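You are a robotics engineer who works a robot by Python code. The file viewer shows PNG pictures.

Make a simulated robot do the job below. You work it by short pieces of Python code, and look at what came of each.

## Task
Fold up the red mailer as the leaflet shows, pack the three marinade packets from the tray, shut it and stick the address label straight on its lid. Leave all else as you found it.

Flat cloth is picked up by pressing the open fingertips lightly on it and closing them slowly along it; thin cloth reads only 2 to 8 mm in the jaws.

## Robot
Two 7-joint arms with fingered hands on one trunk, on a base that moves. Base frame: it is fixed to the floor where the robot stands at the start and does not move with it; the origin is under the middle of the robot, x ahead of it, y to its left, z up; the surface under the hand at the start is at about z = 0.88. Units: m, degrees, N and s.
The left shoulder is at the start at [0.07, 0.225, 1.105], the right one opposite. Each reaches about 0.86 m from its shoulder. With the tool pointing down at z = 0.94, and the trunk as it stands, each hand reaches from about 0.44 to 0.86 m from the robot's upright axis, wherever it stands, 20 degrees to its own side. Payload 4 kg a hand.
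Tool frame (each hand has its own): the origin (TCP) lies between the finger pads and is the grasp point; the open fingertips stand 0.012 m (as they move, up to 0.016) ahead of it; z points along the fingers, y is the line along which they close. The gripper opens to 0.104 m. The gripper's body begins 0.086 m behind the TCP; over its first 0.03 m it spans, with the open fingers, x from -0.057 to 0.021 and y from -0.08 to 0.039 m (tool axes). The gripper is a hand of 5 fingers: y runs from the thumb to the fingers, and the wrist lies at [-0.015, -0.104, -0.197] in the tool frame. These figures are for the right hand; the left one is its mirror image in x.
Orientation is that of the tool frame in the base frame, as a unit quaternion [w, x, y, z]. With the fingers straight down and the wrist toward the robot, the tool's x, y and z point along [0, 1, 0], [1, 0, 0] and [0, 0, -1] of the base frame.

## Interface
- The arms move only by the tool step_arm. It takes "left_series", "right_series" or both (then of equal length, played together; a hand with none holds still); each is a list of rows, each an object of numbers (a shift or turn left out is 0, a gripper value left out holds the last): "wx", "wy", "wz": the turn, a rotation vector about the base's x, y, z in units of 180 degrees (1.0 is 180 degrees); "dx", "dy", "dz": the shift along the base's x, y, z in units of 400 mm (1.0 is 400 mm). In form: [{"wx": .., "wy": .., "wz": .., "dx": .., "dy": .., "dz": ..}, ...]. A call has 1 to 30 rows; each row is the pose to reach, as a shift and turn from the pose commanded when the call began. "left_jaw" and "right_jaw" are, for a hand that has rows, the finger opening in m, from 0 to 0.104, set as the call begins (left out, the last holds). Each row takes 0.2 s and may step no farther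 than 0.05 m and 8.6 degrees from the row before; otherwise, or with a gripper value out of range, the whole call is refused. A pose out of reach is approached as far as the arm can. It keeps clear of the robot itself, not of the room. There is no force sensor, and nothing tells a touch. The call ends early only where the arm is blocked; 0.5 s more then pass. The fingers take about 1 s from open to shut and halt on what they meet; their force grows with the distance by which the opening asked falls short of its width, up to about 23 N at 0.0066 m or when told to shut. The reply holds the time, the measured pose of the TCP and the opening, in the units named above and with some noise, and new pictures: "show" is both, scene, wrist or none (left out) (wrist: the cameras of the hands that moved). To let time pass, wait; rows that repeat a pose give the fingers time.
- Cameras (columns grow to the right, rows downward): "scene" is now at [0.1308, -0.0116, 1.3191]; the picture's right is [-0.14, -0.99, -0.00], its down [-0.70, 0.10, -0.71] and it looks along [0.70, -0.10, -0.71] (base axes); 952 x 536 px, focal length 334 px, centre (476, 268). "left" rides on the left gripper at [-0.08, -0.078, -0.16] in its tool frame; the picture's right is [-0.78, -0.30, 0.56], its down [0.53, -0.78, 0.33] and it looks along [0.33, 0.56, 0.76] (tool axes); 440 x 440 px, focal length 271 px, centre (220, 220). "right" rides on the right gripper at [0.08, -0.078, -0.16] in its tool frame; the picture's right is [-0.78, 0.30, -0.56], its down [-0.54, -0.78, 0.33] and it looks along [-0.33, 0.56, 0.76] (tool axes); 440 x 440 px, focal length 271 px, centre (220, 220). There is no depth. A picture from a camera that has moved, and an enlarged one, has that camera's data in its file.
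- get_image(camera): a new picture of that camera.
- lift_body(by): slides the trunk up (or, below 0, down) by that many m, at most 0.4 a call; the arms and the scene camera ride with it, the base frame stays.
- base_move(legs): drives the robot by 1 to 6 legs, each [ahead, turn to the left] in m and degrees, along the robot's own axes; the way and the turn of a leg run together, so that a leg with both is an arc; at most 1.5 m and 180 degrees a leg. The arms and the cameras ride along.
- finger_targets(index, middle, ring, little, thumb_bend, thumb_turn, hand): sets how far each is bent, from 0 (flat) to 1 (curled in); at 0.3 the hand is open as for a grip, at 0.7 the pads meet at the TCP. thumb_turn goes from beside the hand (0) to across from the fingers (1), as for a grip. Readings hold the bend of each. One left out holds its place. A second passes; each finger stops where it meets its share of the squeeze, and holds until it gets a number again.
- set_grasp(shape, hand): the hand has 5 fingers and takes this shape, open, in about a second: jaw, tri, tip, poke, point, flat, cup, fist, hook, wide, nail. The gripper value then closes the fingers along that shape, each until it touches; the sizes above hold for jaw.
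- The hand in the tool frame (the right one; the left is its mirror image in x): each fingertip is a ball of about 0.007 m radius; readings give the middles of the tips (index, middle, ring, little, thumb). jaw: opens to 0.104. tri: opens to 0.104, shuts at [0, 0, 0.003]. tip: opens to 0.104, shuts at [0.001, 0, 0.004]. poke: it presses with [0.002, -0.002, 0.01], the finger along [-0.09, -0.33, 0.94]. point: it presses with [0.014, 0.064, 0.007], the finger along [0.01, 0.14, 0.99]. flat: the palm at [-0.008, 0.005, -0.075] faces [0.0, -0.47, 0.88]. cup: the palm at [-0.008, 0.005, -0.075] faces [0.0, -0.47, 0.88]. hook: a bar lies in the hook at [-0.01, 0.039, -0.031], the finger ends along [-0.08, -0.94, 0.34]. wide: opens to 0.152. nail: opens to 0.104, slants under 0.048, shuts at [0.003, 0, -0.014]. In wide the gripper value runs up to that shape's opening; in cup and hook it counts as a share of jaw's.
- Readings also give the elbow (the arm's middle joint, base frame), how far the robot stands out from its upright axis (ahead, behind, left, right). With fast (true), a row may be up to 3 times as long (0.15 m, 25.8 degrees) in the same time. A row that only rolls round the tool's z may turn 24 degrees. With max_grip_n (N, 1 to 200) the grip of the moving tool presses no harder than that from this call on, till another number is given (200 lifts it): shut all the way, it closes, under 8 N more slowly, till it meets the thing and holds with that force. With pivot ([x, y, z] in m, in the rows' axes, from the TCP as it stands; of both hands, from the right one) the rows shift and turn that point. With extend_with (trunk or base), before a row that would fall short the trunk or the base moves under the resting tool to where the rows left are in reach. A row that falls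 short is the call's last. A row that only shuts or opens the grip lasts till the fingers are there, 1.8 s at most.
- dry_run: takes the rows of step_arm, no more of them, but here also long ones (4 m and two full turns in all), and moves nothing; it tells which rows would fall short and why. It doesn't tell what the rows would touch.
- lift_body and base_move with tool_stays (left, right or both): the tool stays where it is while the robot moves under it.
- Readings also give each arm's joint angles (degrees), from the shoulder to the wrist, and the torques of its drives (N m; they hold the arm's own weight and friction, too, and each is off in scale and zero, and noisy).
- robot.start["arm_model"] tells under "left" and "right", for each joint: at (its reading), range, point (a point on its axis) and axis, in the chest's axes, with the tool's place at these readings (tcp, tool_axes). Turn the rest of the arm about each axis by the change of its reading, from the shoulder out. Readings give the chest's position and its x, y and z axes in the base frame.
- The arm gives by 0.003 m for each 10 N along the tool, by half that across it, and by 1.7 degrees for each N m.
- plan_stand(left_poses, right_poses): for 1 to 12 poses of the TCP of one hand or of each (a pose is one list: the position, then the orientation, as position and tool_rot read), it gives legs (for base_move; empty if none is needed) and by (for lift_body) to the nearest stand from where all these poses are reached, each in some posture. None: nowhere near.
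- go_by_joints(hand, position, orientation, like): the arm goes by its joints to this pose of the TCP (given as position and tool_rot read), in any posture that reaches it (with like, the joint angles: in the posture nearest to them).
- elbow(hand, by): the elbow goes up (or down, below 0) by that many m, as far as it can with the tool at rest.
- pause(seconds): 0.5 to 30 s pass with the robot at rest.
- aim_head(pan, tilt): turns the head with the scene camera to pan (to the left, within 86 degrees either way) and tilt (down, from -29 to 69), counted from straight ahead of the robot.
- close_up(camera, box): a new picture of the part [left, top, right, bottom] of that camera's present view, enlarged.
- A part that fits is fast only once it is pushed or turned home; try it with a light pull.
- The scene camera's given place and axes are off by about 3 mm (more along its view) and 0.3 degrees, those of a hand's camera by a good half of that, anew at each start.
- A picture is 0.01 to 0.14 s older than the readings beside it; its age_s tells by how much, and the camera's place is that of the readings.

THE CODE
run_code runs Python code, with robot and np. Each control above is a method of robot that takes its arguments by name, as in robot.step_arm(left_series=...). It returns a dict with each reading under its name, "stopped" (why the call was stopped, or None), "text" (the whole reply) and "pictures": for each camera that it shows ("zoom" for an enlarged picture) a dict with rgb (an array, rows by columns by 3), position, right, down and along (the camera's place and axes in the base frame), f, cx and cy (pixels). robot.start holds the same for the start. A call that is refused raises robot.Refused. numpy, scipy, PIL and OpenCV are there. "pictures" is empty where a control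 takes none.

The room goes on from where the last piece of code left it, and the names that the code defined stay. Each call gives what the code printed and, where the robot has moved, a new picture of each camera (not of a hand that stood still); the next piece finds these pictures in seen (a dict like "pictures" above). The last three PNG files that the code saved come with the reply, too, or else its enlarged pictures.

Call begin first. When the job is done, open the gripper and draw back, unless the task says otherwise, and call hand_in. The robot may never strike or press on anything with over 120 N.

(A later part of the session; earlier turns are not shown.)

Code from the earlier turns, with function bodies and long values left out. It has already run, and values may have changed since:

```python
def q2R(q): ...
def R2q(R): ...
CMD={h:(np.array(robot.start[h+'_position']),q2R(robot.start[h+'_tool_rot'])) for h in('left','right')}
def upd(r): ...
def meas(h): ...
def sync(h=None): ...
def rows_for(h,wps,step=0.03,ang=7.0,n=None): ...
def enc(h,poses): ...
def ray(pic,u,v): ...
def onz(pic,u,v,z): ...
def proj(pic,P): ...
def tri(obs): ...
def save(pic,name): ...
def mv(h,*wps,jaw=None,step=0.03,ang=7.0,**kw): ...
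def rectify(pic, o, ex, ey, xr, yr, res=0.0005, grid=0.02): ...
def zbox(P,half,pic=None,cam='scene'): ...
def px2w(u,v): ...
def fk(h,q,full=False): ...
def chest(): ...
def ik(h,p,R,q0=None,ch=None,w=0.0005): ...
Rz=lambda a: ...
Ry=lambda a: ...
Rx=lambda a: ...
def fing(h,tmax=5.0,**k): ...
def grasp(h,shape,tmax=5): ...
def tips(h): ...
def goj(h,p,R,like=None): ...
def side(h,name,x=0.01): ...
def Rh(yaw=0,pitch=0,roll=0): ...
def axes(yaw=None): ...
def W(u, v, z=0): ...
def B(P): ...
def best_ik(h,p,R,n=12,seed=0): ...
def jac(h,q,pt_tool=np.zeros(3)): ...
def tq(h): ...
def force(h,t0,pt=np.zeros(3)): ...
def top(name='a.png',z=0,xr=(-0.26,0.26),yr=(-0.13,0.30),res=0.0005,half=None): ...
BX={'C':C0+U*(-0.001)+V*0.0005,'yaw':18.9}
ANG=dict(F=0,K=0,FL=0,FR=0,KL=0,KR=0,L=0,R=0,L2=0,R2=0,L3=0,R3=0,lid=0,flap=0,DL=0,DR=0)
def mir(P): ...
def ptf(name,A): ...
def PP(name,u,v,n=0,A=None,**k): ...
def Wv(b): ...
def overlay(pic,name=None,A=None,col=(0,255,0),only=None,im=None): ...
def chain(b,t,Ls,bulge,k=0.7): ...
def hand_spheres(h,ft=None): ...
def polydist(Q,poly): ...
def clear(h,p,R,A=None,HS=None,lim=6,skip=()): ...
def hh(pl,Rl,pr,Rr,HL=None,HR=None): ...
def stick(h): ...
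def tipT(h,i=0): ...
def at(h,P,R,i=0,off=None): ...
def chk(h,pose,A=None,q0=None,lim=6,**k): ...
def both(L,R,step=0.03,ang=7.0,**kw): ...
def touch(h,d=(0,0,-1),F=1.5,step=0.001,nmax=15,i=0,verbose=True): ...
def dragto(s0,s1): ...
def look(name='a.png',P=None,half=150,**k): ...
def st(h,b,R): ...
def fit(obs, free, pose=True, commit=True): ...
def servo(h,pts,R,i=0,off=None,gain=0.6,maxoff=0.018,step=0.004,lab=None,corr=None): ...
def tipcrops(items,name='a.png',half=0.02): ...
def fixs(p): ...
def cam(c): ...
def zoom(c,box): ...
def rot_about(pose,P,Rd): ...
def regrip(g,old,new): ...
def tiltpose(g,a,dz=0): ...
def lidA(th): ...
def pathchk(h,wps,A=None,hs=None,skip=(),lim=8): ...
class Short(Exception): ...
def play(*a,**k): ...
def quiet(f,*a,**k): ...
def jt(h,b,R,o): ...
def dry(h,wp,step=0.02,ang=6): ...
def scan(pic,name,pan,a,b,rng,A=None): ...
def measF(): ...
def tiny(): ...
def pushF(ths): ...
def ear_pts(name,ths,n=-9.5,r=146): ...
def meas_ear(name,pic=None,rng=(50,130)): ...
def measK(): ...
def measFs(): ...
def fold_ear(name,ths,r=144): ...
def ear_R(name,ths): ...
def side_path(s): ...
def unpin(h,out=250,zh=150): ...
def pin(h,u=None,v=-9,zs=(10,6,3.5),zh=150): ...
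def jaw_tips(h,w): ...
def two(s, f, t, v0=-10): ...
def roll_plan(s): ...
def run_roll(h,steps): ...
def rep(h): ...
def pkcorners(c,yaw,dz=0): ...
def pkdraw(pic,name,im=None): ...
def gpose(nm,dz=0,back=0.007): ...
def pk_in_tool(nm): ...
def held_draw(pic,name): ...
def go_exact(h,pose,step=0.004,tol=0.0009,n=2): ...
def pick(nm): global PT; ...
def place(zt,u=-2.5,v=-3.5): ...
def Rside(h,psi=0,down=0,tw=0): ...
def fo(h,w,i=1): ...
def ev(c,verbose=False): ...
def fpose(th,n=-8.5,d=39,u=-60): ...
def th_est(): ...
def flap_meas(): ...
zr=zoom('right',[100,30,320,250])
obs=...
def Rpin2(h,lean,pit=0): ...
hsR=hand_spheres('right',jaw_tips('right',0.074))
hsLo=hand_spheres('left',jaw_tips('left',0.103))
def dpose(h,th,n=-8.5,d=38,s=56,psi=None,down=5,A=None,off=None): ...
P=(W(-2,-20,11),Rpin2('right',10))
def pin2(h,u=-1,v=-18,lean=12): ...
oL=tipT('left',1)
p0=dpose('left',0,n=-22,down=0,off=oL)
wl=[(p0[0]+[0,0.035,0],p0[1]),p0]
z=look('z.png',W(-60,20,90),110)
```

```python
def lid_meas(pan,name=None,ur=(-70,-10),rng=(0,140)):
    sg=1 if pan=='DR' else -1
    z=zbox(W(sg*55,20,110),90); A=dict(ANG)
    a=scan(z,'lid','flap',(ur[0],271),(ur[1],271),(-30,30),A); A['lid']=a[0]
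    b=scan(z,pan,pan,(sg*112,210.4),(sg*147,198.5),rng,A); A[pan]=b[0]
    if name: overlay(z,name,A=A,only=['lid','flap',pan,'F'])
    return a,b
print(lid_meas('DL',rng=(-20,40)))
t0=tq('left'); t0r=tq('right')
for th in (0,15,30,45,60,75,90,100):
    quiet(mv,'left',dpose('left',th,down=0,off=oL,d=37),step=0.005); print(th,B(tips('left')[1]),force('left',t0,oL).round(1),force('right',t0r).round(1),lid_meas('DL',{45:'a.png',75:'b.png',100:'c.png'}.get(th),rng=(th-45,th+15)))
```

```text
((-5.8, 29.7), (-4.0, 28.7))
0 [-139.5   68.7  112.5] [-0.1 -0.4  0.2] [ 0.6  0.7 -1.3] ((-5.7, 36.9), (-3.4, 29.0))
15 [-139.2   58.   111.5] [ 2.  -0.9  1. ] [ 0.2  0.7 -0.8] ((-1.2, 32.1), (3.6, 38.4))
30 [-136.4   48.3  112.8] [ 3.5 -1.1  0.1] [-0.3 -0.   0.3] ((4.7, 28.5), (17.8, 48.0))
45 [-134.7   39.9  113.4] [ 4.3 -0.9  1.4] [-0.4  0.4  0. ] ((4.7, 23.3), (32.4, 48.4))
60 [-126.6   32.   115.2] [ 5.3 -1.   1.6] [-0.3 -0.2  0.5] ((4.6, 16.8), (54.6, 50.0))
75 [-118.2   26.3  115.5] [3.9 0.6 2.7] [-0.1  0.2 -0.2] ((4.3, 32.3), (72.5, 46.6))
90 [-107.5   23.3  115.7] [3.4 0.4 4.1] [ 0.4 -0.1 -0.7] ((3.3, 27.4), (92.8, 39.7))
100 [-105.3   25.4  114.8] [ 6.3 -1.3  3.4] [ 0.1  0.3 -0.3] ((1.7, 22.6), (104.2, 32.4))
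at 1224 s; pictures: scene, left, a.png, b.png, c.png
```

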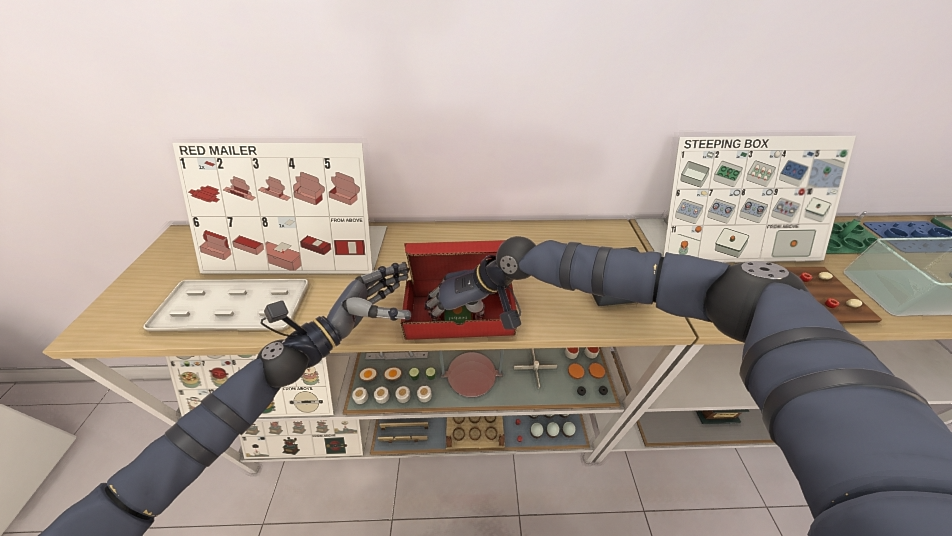

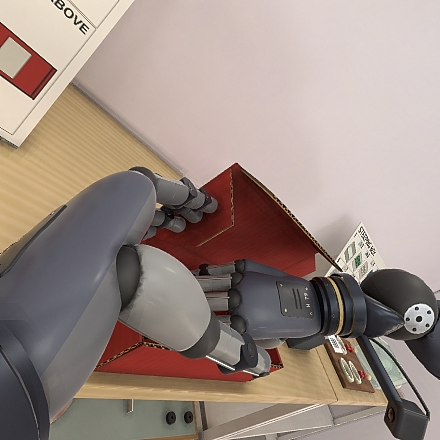

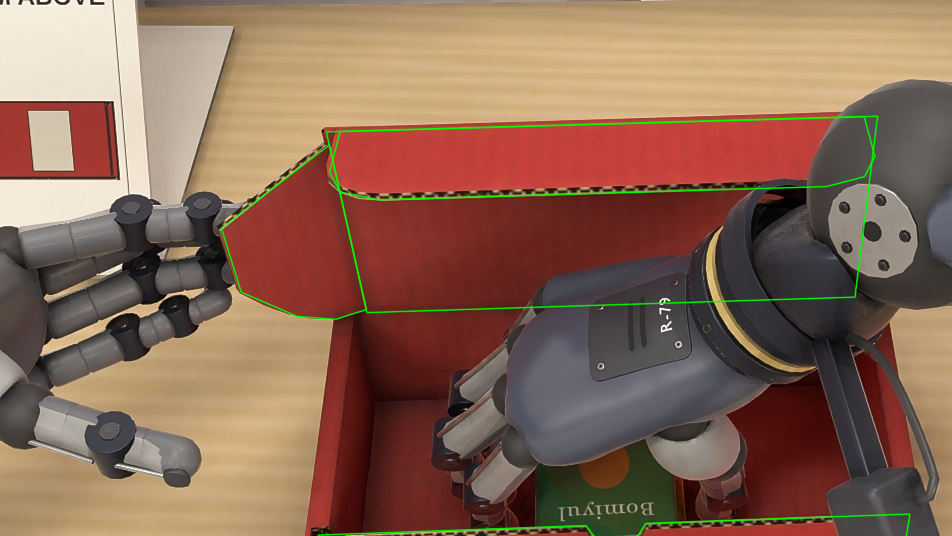

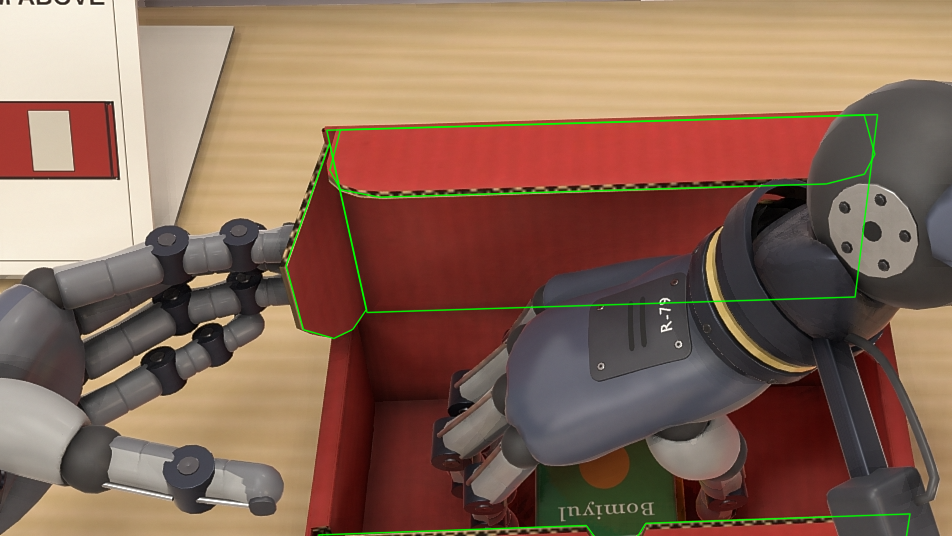

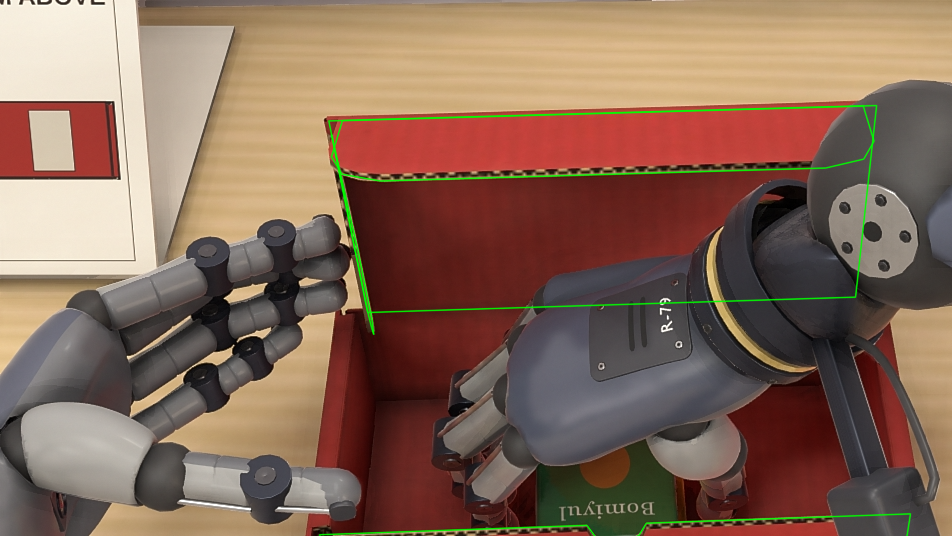

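```python
for th in (108,115,121,126,131,136):
    quiet(mv,'left',dpose('left',th,down=0,off=oL,d=35),step=0.004); m=lid_meas('DL','c.png',rng=(th-15,th+20)); print(th,B(tips('left')[1]),force('left',t0,oL).round(1),force('right',t0r).round(1),m)
    if m[1][0]>125.5: break
thl=th
```

```text
108 [-99.4  23.4 115.1] [ 6.6 -2.8  2.8] [-0.  -0.   0.1] ((-0.2, 33.4), (114.5, 35.1))
115 [-94.8  23.9 117.3] [ 7.8 -3.   1.3] [ 0.4  0.1 -0.4] ((-1.7, 34.8), (122.7, 32.7))
121 [-93.7  25.3 114.9] [ 7.7 -2.9  1. ] [ 0.6  0.4 -0.7] ((-2.7, 32.0), (126.3, 23.3))
at 1228 s; pictures: scene, left, c.png
```

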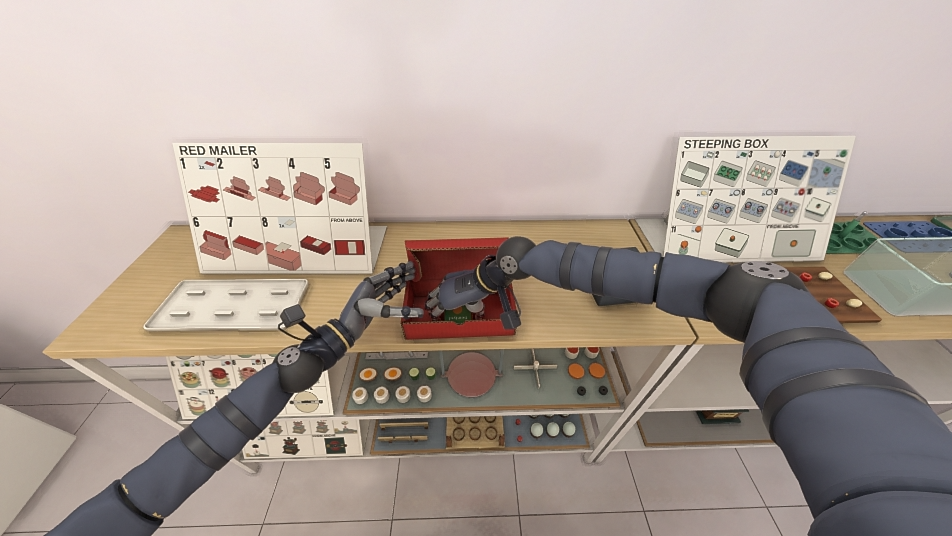

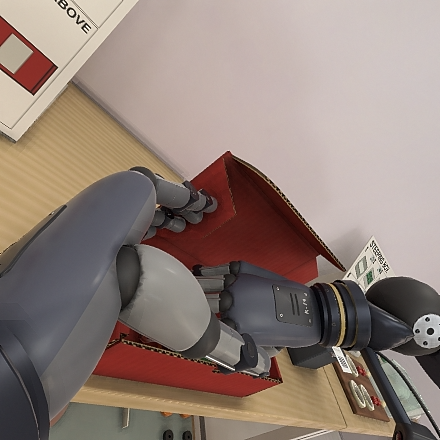

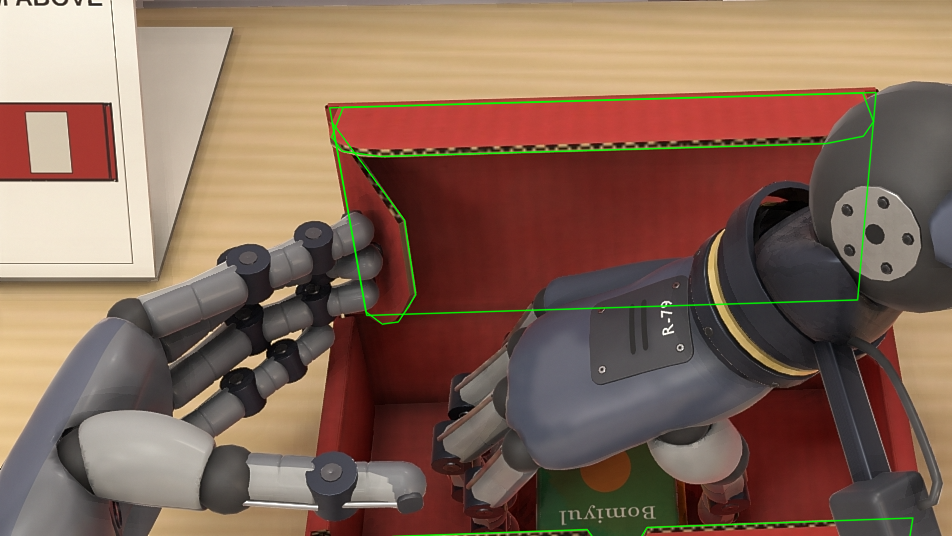

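```python
for th in (110,98,86,76):
    quiet(mv,'left',dpose('left',th,down=0,off=oL,d=33,psi=8),step=0.004); m=lid_meas('DL','c.png',rng=(70,135)); print(th,B(tips('left')[1]),force('left',t0,oL).round(1),m)
zl=zoom('left',[170,120,370,320]); overlay(zl,'l.png',A=dict(ANG,lid=m[0][0],DL=m[1][0]),only=['lid','flap','DL'])
```

```text
110 [-99.2  26.7 116.9] [ 4.9 -3.5  2.7] ((-4.4, 29.2), (115.1, 33.7))
98 [-105.6   26.7  114. ] [ 6.2 -3.6  2.3] ((-3.7, 31.3), (102.1, 36.3))
86 [-111.6   25.7  114.6] [ 8.  -5.4  2.9] ((-3.7, 32.2), (89.9, 39.4))
76 [-116.3   28.8  113.4] [ 7.8 -5.1  2.8] ((-3.7, 32.5), (90.1, 38.0))
at 1235 s; pictures: scene, left, c.png, l.png
```

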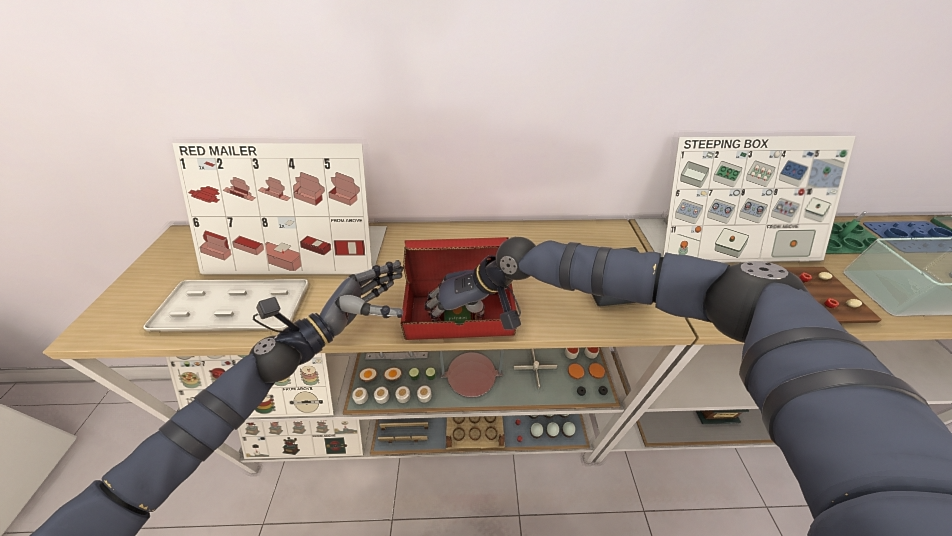

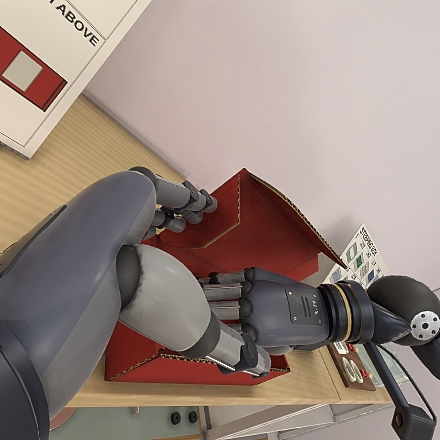

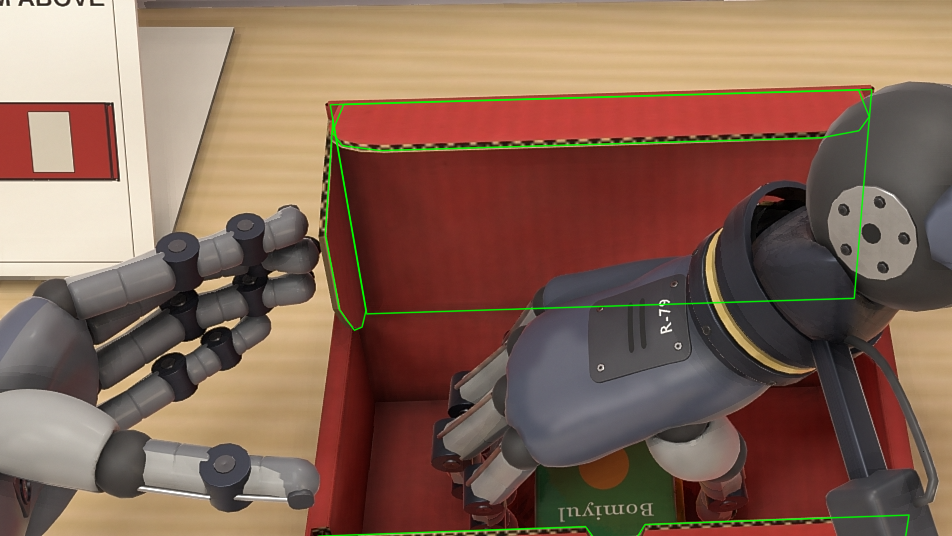

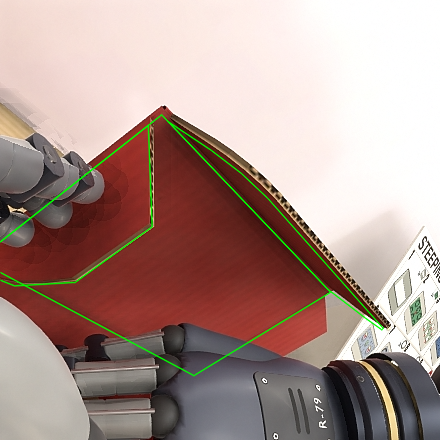

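```python
ANG['lid']=-4.5
for th in (100,115,124,129,133,137,141):
    quiet(mv,'left',dpose('left',th,down=0,off=oL,d=35),step=0.004)
    if th<120: continue
    m=lid_meas('DL','a.png',rng=(110,150)); print(th,B(tips('left')[1]),m)
    if m[1][0]>131.5: break
for th in (118,104,92,80):
    quiet(mv,'left',dpose('left',th,down=0,off=oL,d=33,psi=8),step=0.004)
m=lid_meas('DL','c.png',rng=(70,135)); print(m)
```

```text
124 [-89.   25.5 114.1] ((-3.2, 29.0), (130.7, 22.7))
129 [-84.8  25.  113.9] ((-4.2, 30.5), (132.9, 18.4))
((-4.2, 35.6), (98.9, 38.9))
at 1244 s; pictures: scene, a.png, c.png
```

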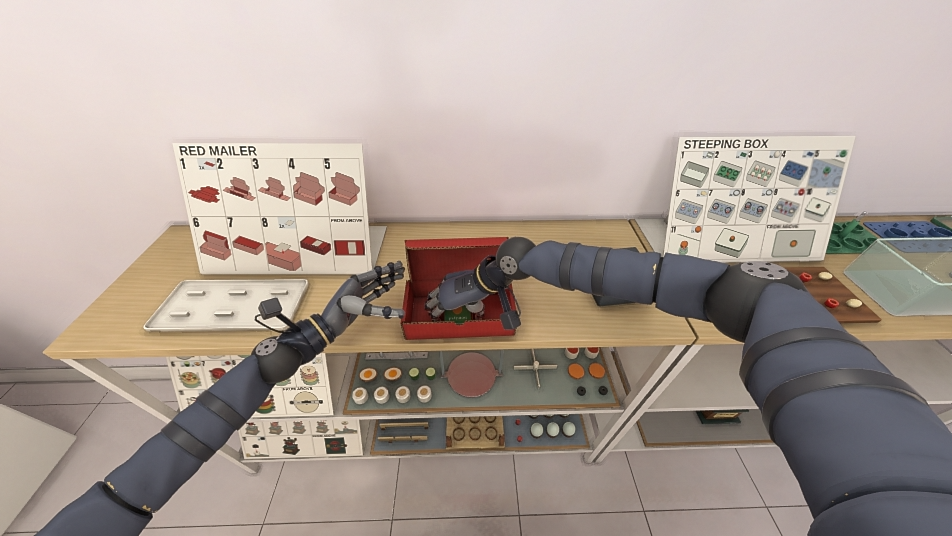

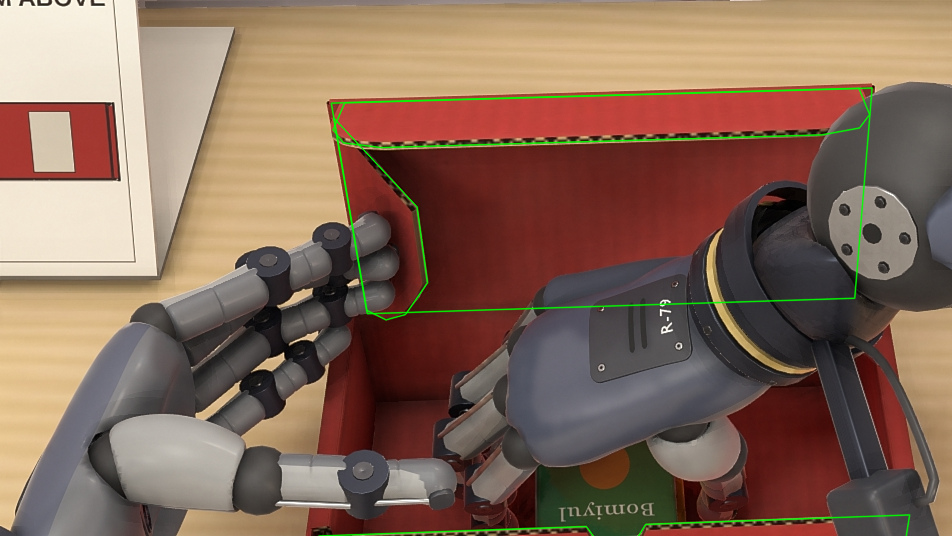

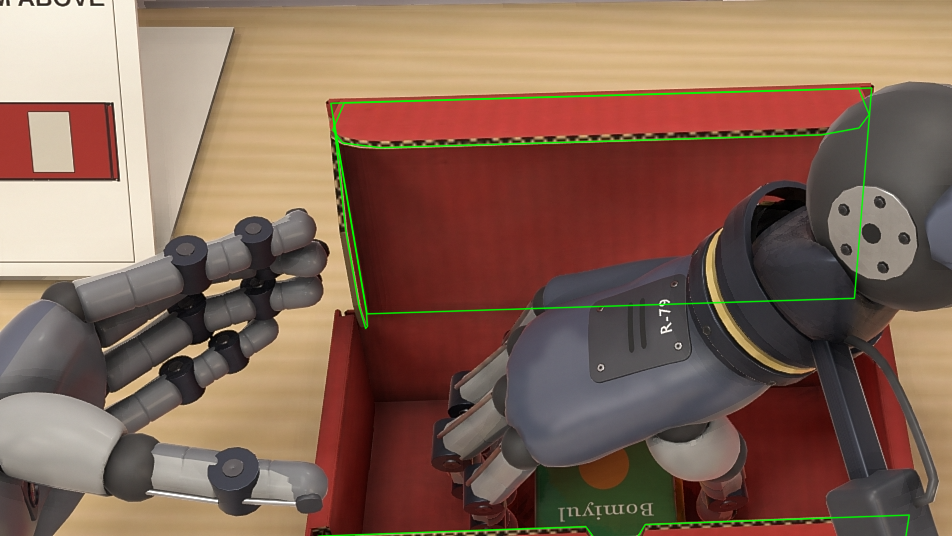

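```python
ANG['DL']=99; ANG['lid']=-4.2
p,R=CMD['left']; mv('left',(p+[-0.03,0.09,0.03],R),step=0.02)
def unpin2(h,u=-1,v=-18,lean=12):
    s=1 if h=='right' else -1; Rp=Rpin2(h,lean)
    mv(h,W(u,v,20),step=0.004)
    wp=[(W(u,v-3,50),Rp),(W(u,-42,75),Rp),(W(u,-60,110),Rp),(W(s*120,-75,150),Rp)]
    res=pathchk(h,wp); assert dry(h,wp) and all(d>1 for k,(n,d) in res.items() if k not in('base','table'))
    mv(h,*wp,step=0.02)
unpin2('right')
oR=jaw_tips('right',0.103)[1]
p0=dpose('right',0,n=-22,down=0,off=oR)
wr=[(W(200,-50,170),Rside('right',-15,45)),(p0[0]+[0,-0.045,0.01],p0[1])]
pathchk('right',wr,hs=hand_spheres('right',jaw_tips('right',0.104))); assert dry('right',wr+[p0]+[dpose('right',t,down=0,off=oR) for t in (30,60,90,130)])
mv('right',*wr,jaw=0.104,step=0.02)
z=look('z.png',W(0,20,90),110)
```

```text
left: err(mm) [ 2.3 -2.  -0.8] ang 0.2 w 0.0979 q [ -5  50  -8 105 140 -26  -2]
right: err(mm) [-0.4 -0.7  0.1] ang 0.2 w 0.0748 q [ 77  21 -99  80  96 -38 -45]
right path {}
every row is in reach
right: err(mm) [-0.  -0.7 -0.1] ang 0.1 w 0.0749 q [ 90  47 -95 106 103 -49 -44]
right path {'disp': ('palm', 3.8)}
every row is in reach
right: err(mm) [ 1.3 -0.1 -2.2] ang 0.3 w 0.1041 q [ 47  39 -54  54 158 -63 -16]
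at 1255 s; pictures: scene, right, left, z.png
```

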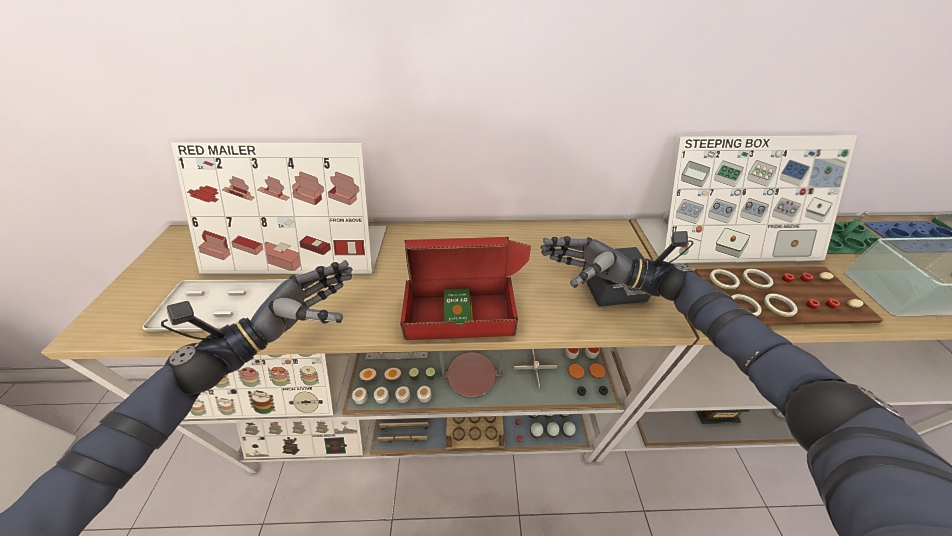

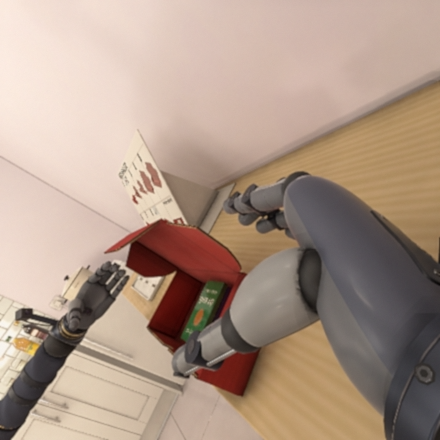

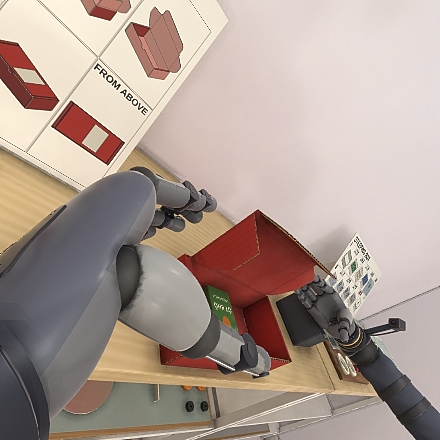

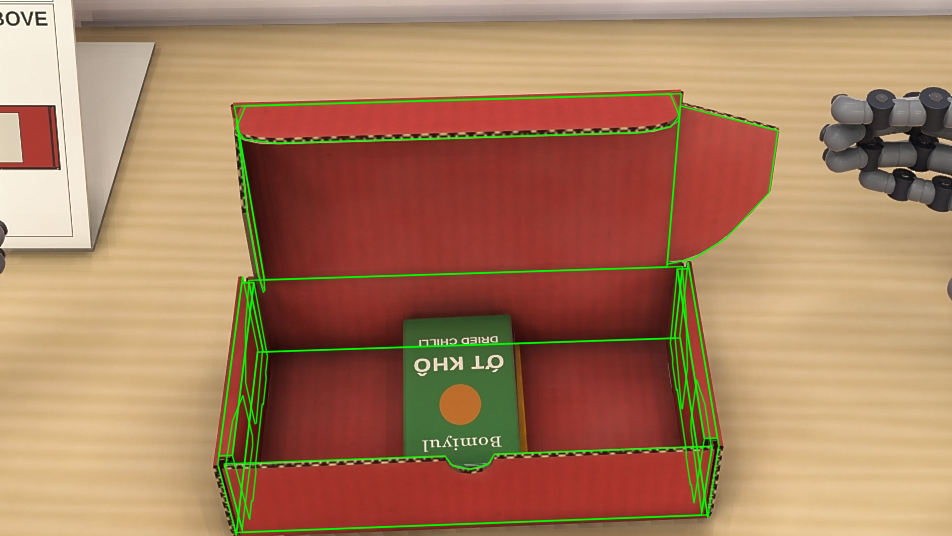

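```python
oR=tipT('right',1); print(oR); sync()
DN=12
p0=dpose('right',0,n=-22,down=DN,off=oR,psi=-8)
mv('right',(p0[0]+[0,-0.04,0.012],p0[1]),step=0.015)
for t in (0,30,60,90,130): print(t,clear('right',*dpose('right',t,down=DN,off=oR,psi=np.interp(t,[0,60,130],[-8,0,15])),A={'DR':t}))
wl=[(W(-200,-75,170),Rside('left',0,45)),(W(-150,-75,160),Rpin2('left',12))]
pathchk('left',wl); assert dry('left',wl); mv('left',*wl,jaw=0.076,step=0.02)
r=upd(robot.pause(seconds=0.5))
pin2('left',u=-1)
z=look('z.png',W(40,20,90),110)
```

```text
[-0.0109  0.0589  0.0044]
right: err(mm) [-2.  -0.8  2.6] ang 0.6 w 0.1041 q [ 41  45 -46  74 138 -45  -5]
0 {'DR': ('idx2', -3.7)}
30 {'DR': ('idx3', -2.0)}
60 {'DR': ('idx3', -2.1)}
90 {'DR': ('idx3', -1.7)}
130 {'DR': ('idx3', -0.7)}
left path {}
every row is in reach
left: err(mm) [-4.2 -0.3  1.3] ang 0.5 w 0.0746 q [ 56  55 -50 111  92 -72 -44]
left path {'F': ('idx3', 7.7), 'base': ('idx3', 5.7)}
every row is in reach
left: err(mm) [-3.4  0.4  1. ] ang 0.4 w 0.0746 q [ 55  28 -62  91  73 -63 -41]
err [-0.  -1.5  0.1]
left: err(mm) [ 0.4  1.  -0.4] ang 0.3 w 0.0746 q [ 53  27 -63  87  73 -59 -46]
[[ 43.2 -23.5  13.4]
 [ 43.3  -5.1  17.6]
 [ 44.1   9.4  24.3]
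 [ 41.   20.6  39.9]
 [-48.  -16.7  15.6]]
13 [  0.5 -19.4  13.6] [-0.5  0.5  2. ]
10 [ -0.1 -19.   13.1] [0.3 0.4 7. ]
8 [  0.4 -19.1  13.2] [-0.2 -0.8  9.5]
6 [  0.4 -18.8  13.2] [-0.7  0.6 12.4]
4.5 [  0.3 -19.2  12.8] [ 0.9  0.8 14.3]
[[ 45.6 -25.    8.2]
 [ 45.5  -6.6  12.5]
 [ 46.2   7.8  19.4]
 [ 42.8  18.9  35. ]
 [-45.  -18.8  10. ]]
at 1271 s; pictures: scene, right, left, z.png
```

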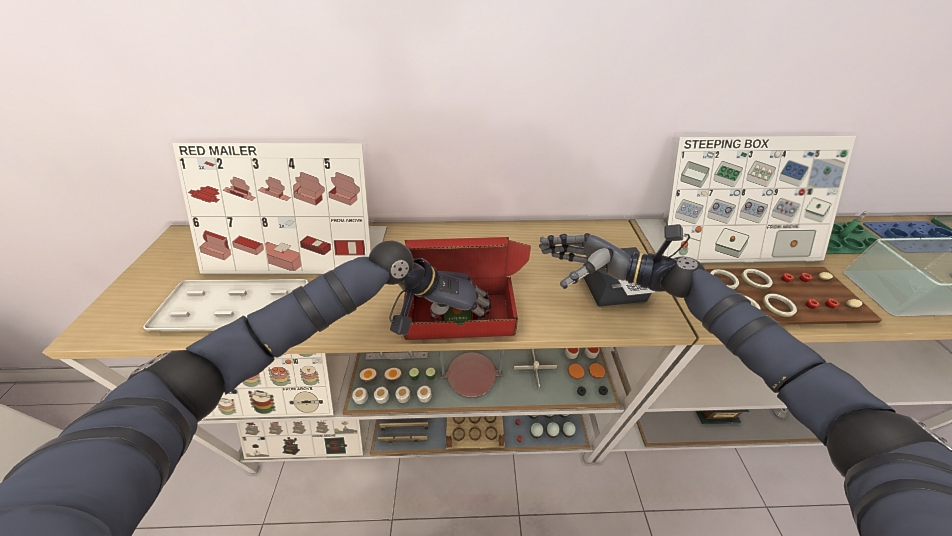

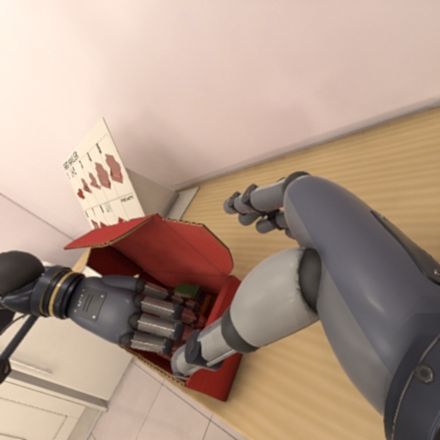

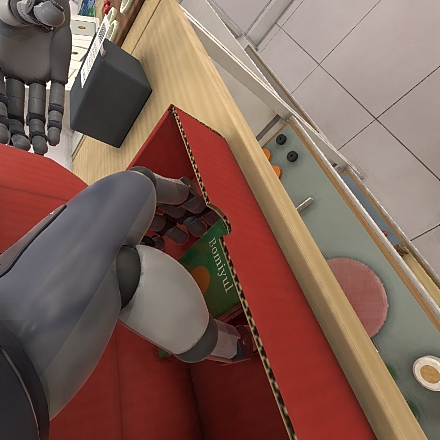

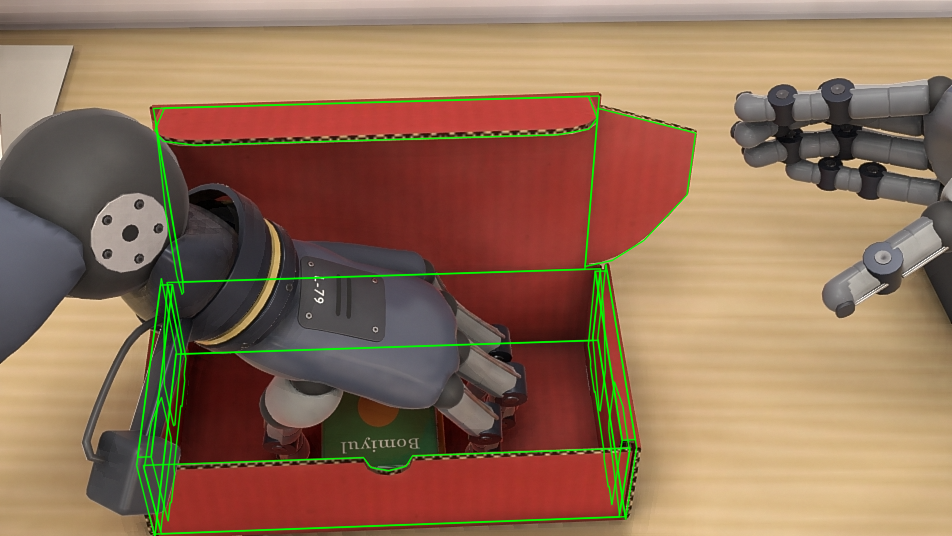

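```python
def rp(th,**k): return dpose('right',th,down=DN,off=oR,psi=k.pop('psi',np.interp(th,[0,60,130],[-8,0,15])),**k)
sync('right'); go_exact('right',p0,step=0.012); sync('right')
print([hh(*meas('left'),*rp(t)) for t in (100,135)])
print(lid_meas('DR',ur=(10,70),rng=(-20,30)))
for th in (0,15,30,45,60,75,90,100,108,115,121,126,130,134,138,142):
    quiet(mv,'right',rp(th,d=37 if th<95 else 35),step=0.005)
    m=lid_meas('DR',{60:'a.png'}.get(th,'c.png'),ur=(10,70),rng=(th-40 if th<70 else th-18,th+18)); print(th,B(tips('right')[1]),m)
    if m[1][0]>130: break
```

```text
err [-0.7  0.8 -0.1]
[(59.6, 'rng1', 'rng3'), (37.6, 'palm', 'th3')]
((-4.2, 33.3), (-2.1, 36.3))
0 [139.7  67.4 111.8] ((-1.7, 31.8), (-0.2, 37.7))
15 [140.8  56.8 111.7] ((1.2, 22.3), (6.2, 39.8))
30 [140.4  48.9 112.1] ((4.8, 26.1), (19.8, 40.3))
45 [137.7  41.5 112.4] ((4.8, 23.4), (28.1, 42.6))
60 [128.6  31.9 112.7] ((4.9, 21.2), (59.2, 40.2))
75 [121.5  26.  113. ] ((4.4, 19.7), (77.8, 39.2))
90 [111.3  23.4 113.7] ((3.3, 32.8), (96.3, 30.5))
100 [105.2  23.3 114.1] ((1.8, 29.5), (109.6, 27.1))
108 [100.   23.5 115.3] ((-0.2, 34.7), (115.8, 23.7))
115 [ 96.8  23.  113. ] ((-0.7, 31.3), (121.6, 21.7))
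121 [ 91.9  22.7 113.8] ((-1.7, 31.5), (126.2, 20.5))
126 [ 90.3  24.2 113.5] ((-4.1, 28.3), (129.1, 19.1))
130 [ 88.2  26.6 113.7] ((-5.1, 30.4), (132.0, 18.2))
at 1287 s; pictures: scene, right, a.png, c.png
```

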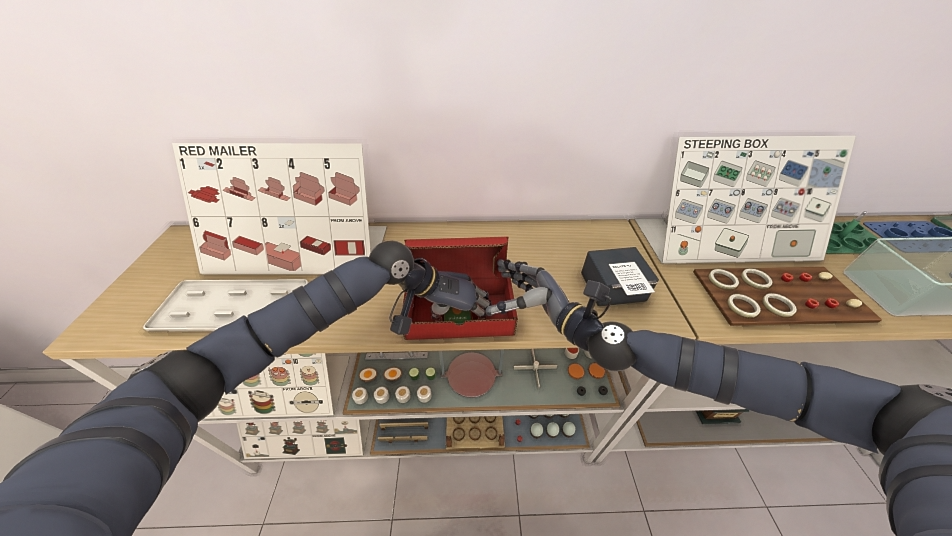

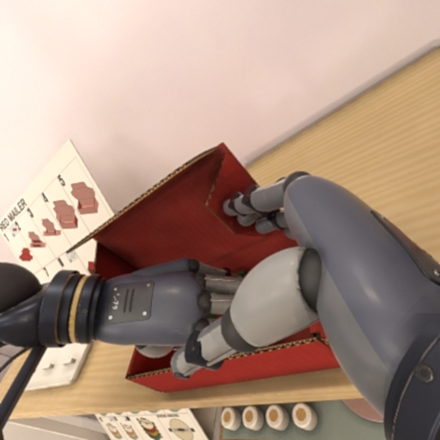

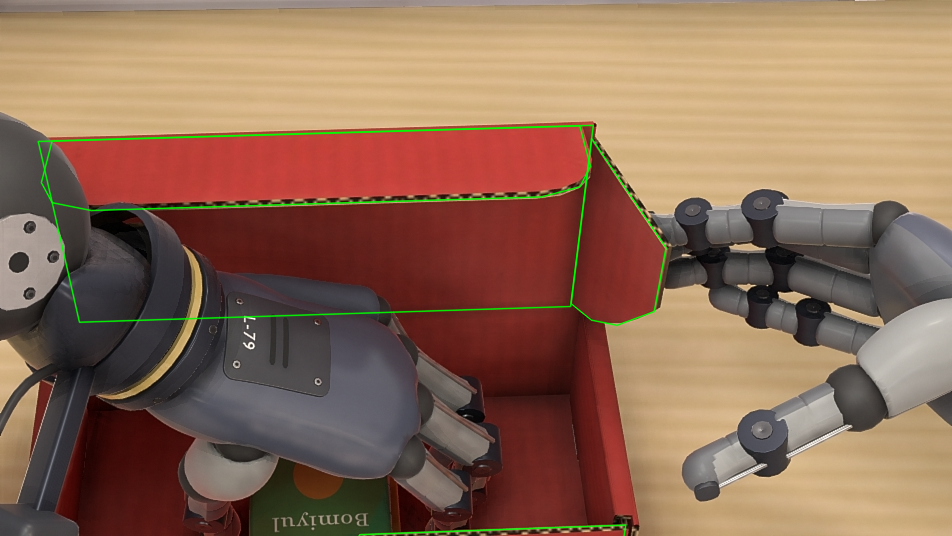

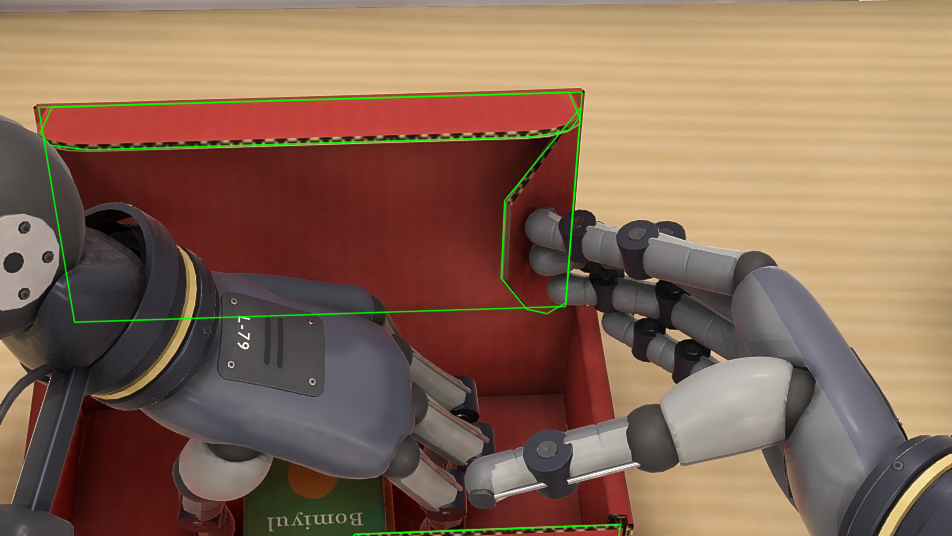

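```python
for th in (118,104,92,80):
    quiet(mv,'right',rp(th,d=33,psi=8),step=0.004)
m=lid_meas('DR',ur=(10,70),rng=(70,135)); print(m); ANG['lid']=m[0][0]; ANG['DR']=m[1][0]
p,R=CMD['right']; mv('right',(p+[-0.03,-0.06,0.04],R),step=0.02)
unpin2('left')
mv('left',W(-200,-60,150),step=0.02)
z=look('z.png',W(0,20,90),100)
zr=cam('right'); overlay(zr,'r.png'); zl=cam('left'); overlay(zl,'l.png')
```

```text
((-3.8, 28.4), (92.7, 34.4))
right: err(mm) [ 0.5 -0.4  0.2] ang 0.5 w 0.1036 q [ 29  64 -50 112 127  -6  16]
left: err(mm) [-1.9  1.4 -0.2] ang 0.3 w 0.0753 q [ 53  28 -63  87  73 -60 -45]
left path {'flap': ('palm', 7.2)}
every row is in reach
left: err(mm) [-0.3  0.1  0.4] ang 0.3 w 0.0755 q [ 56  51 -52 111  88 -70 -41]
left: err(mm) [-1.4  1.5 -0.6] ang 0.4 w 0.0755 q [ 53  59 -47 105  97 -72 -55]
at 1298 s; pictures: scene, right, left, z.png, r.png, l.png
```

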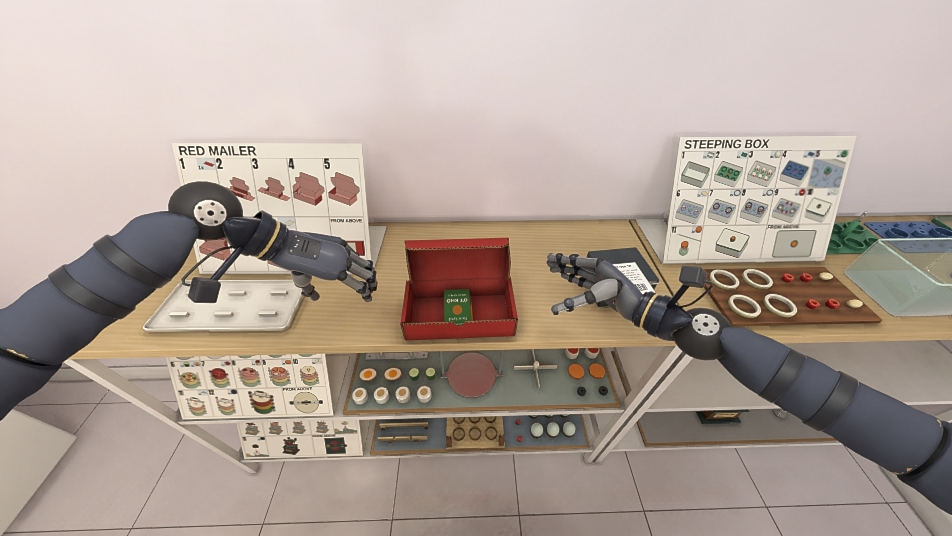

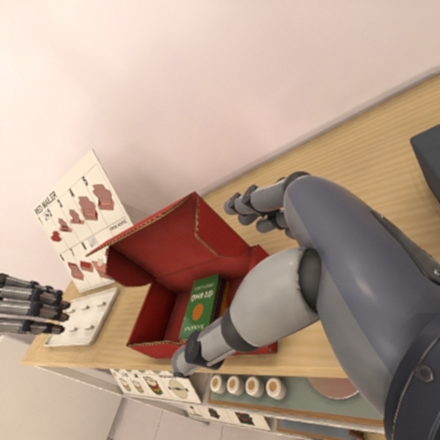

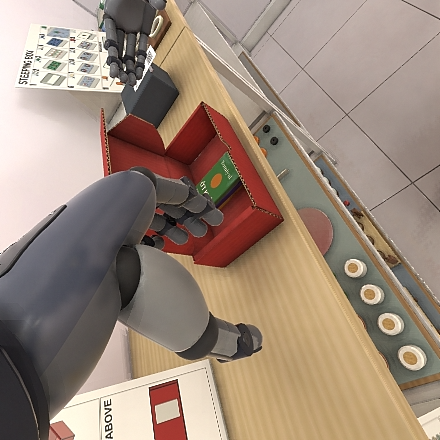

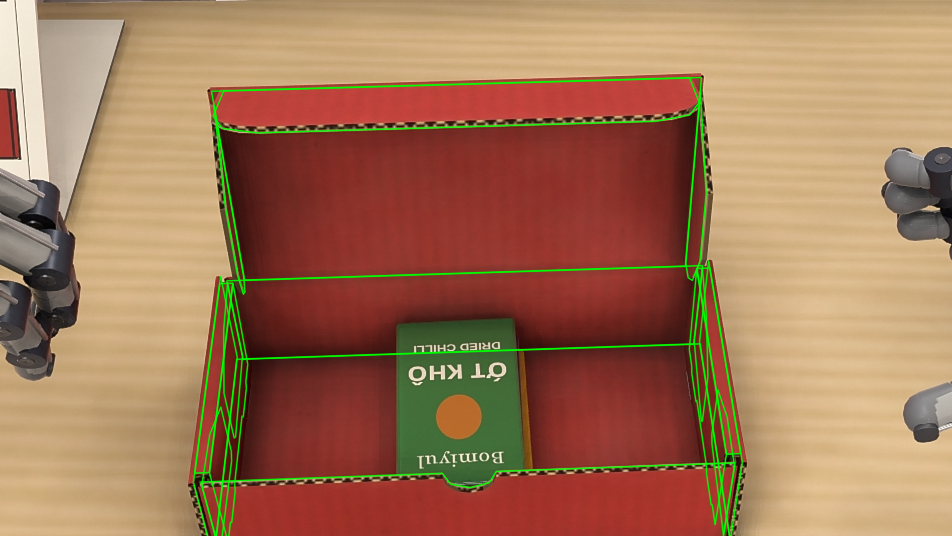

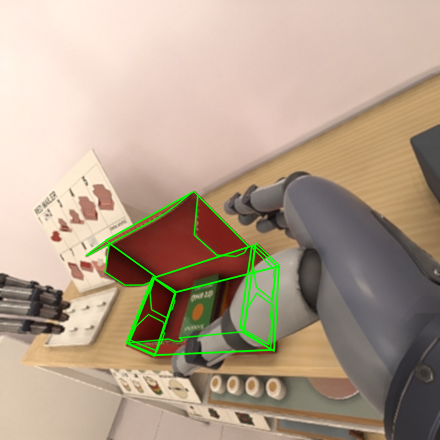

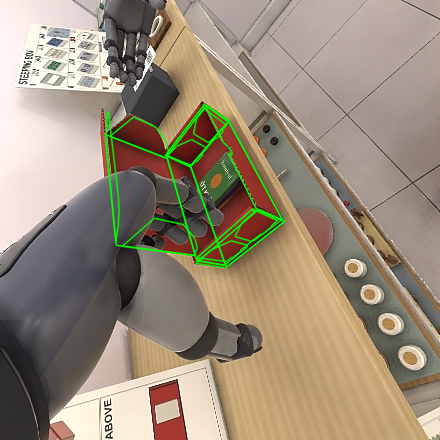

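```python
a=zbox(W(100,40,90),45); b=zbox(W(-100,40,90),45)
save(a['rgb'],'a.png'); save(b['rgb'],'b.png')
print(scan(a,'DR','DR',(112,210.4),(147,198.5),(80,110)),scan(b,'DL','DL',(-112,210.4),(-147,198.5),(80,110)))
c=zoom('left',[90,90,220,220]); save(c['rgb'],'c.png')
```

```text
(92.4, 35.2) (98.7, 36.6)
at 1298 s; pictures: a.png, b.png, c.png
```

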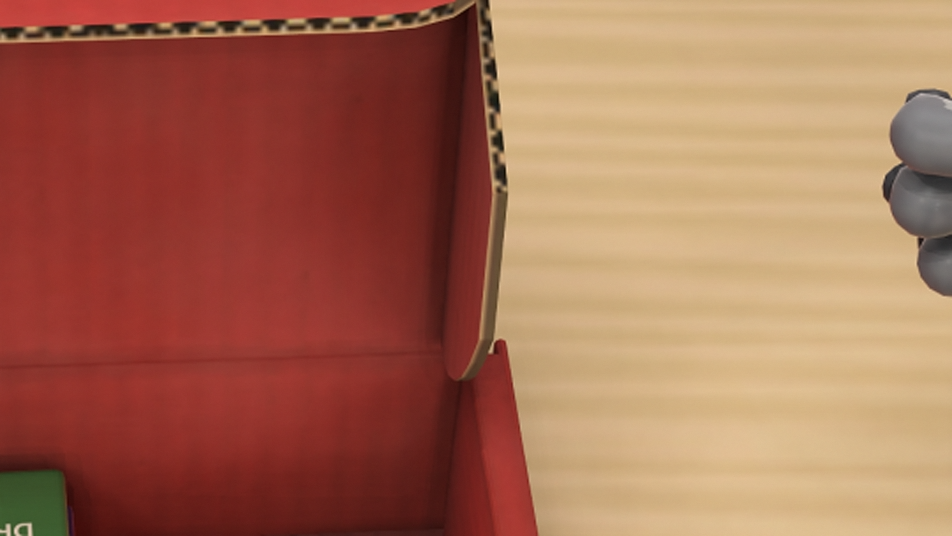

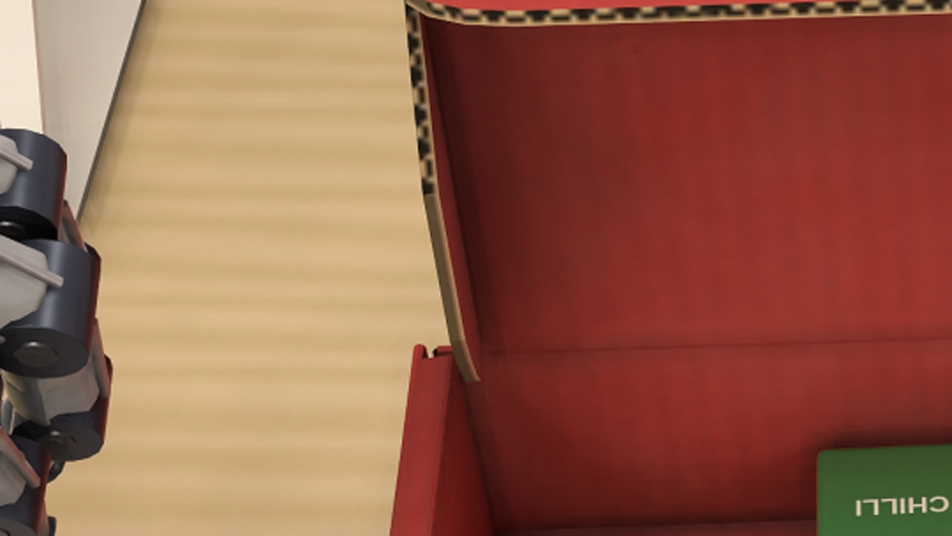

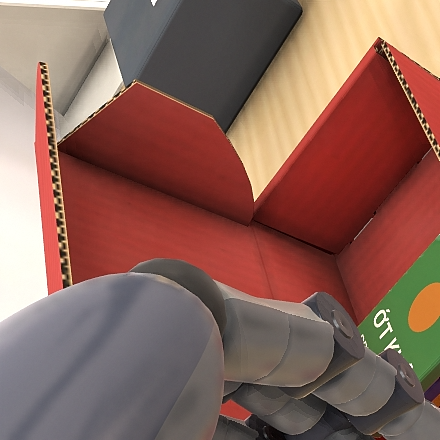

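```python
ANG['DR']=92.5; sync()
pin2('left',u=-1)
sync('right'); go_exact('right',rp(78,d=35,psi=8),step=0.015); sync('right')
for th in (100,115,126,131,135,139,143):
    quiet(mv,'right',rp(th,d=35),step=0.005)
    if th<125: continue
    m=lid_meas('DR','a.png',ur=(10,70),rng=(115,155)); print(th,B(tips('right')[1]),m)
    if m[1][0]>135.5: break
for th in (120,106,94,82):
    quiet(mv,'right',rp(th,d=33,psi=8),step=0.004)
m=lid_meas('DR','c.png',ur=(10,70),rng=(70,135)); print(m); ANG['lid']=m[0][0]; ANG['DR']=m[1][0]
```

```text
left path {'flap': ('palm', 7.2), 'base': ('idx3', 5.9)}
every row is in reach
left: err(mm) [ 0.3 -1.8  0.4] ang 0.4 w 0.0755 q [ 56  28 -63  90  74 -62 -42]
err [ 0.1 -0.  -0.4]
left: err(mm) [-0.   1.3  0.3] ang 0.6 w 0.0755 q [ 53  28 -63  87  73 -59 -45]
[[ 42.2 -21.9  14.3]
 [ 43.   -5.3  17.9]
 [ 43.5   9.5  24.8]
 [ 41.9  21.1  40.1]
 [-48.9 -17.9  16.6]]
13 [ -0.9 -18.1  13.1] [ 0.4 -0.1  1. ]
10 [ -0.7 -18.5  13.1] [-0.  -0.2  5.4]
8 [ -0.8 -18.5  12.7] [0.1 0.1 8.1]
6 [ -0.7 -18.5  12.6] [ 0.4 -0.3 11. ]
4.5 [ -0.4 -17.6  12.5] [-0.1  1.6 13.8]
3 [ -0.6 -17.5  12.6] [-0.   0.8 15.3]
[[ 43.9 -21.4   8. ]
 [ 44.7  -4.8  11.8]
 [ 45.1  10.   18.8]
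 [ 43.3  21.4  34.2]
 [-46.8 -17.4   8.8]]
err [ 0.8 -0.5  0.3]
126 [ 89.1  25.  113.9] ((-3.2, 35.2), (132.5, 18.7))
131 [ 86.2  25.2 113.6] ((-4.1, 27.0), (134.4, 18.2))
135 [ 83.1  26.5 113.3] ((-5.3, 30.9), (139.3, 16.8))
((-4.1, 28.4), (101.2, 28.8))
at 1319 s; pictures: scene, right, left, a.png, c.png
```

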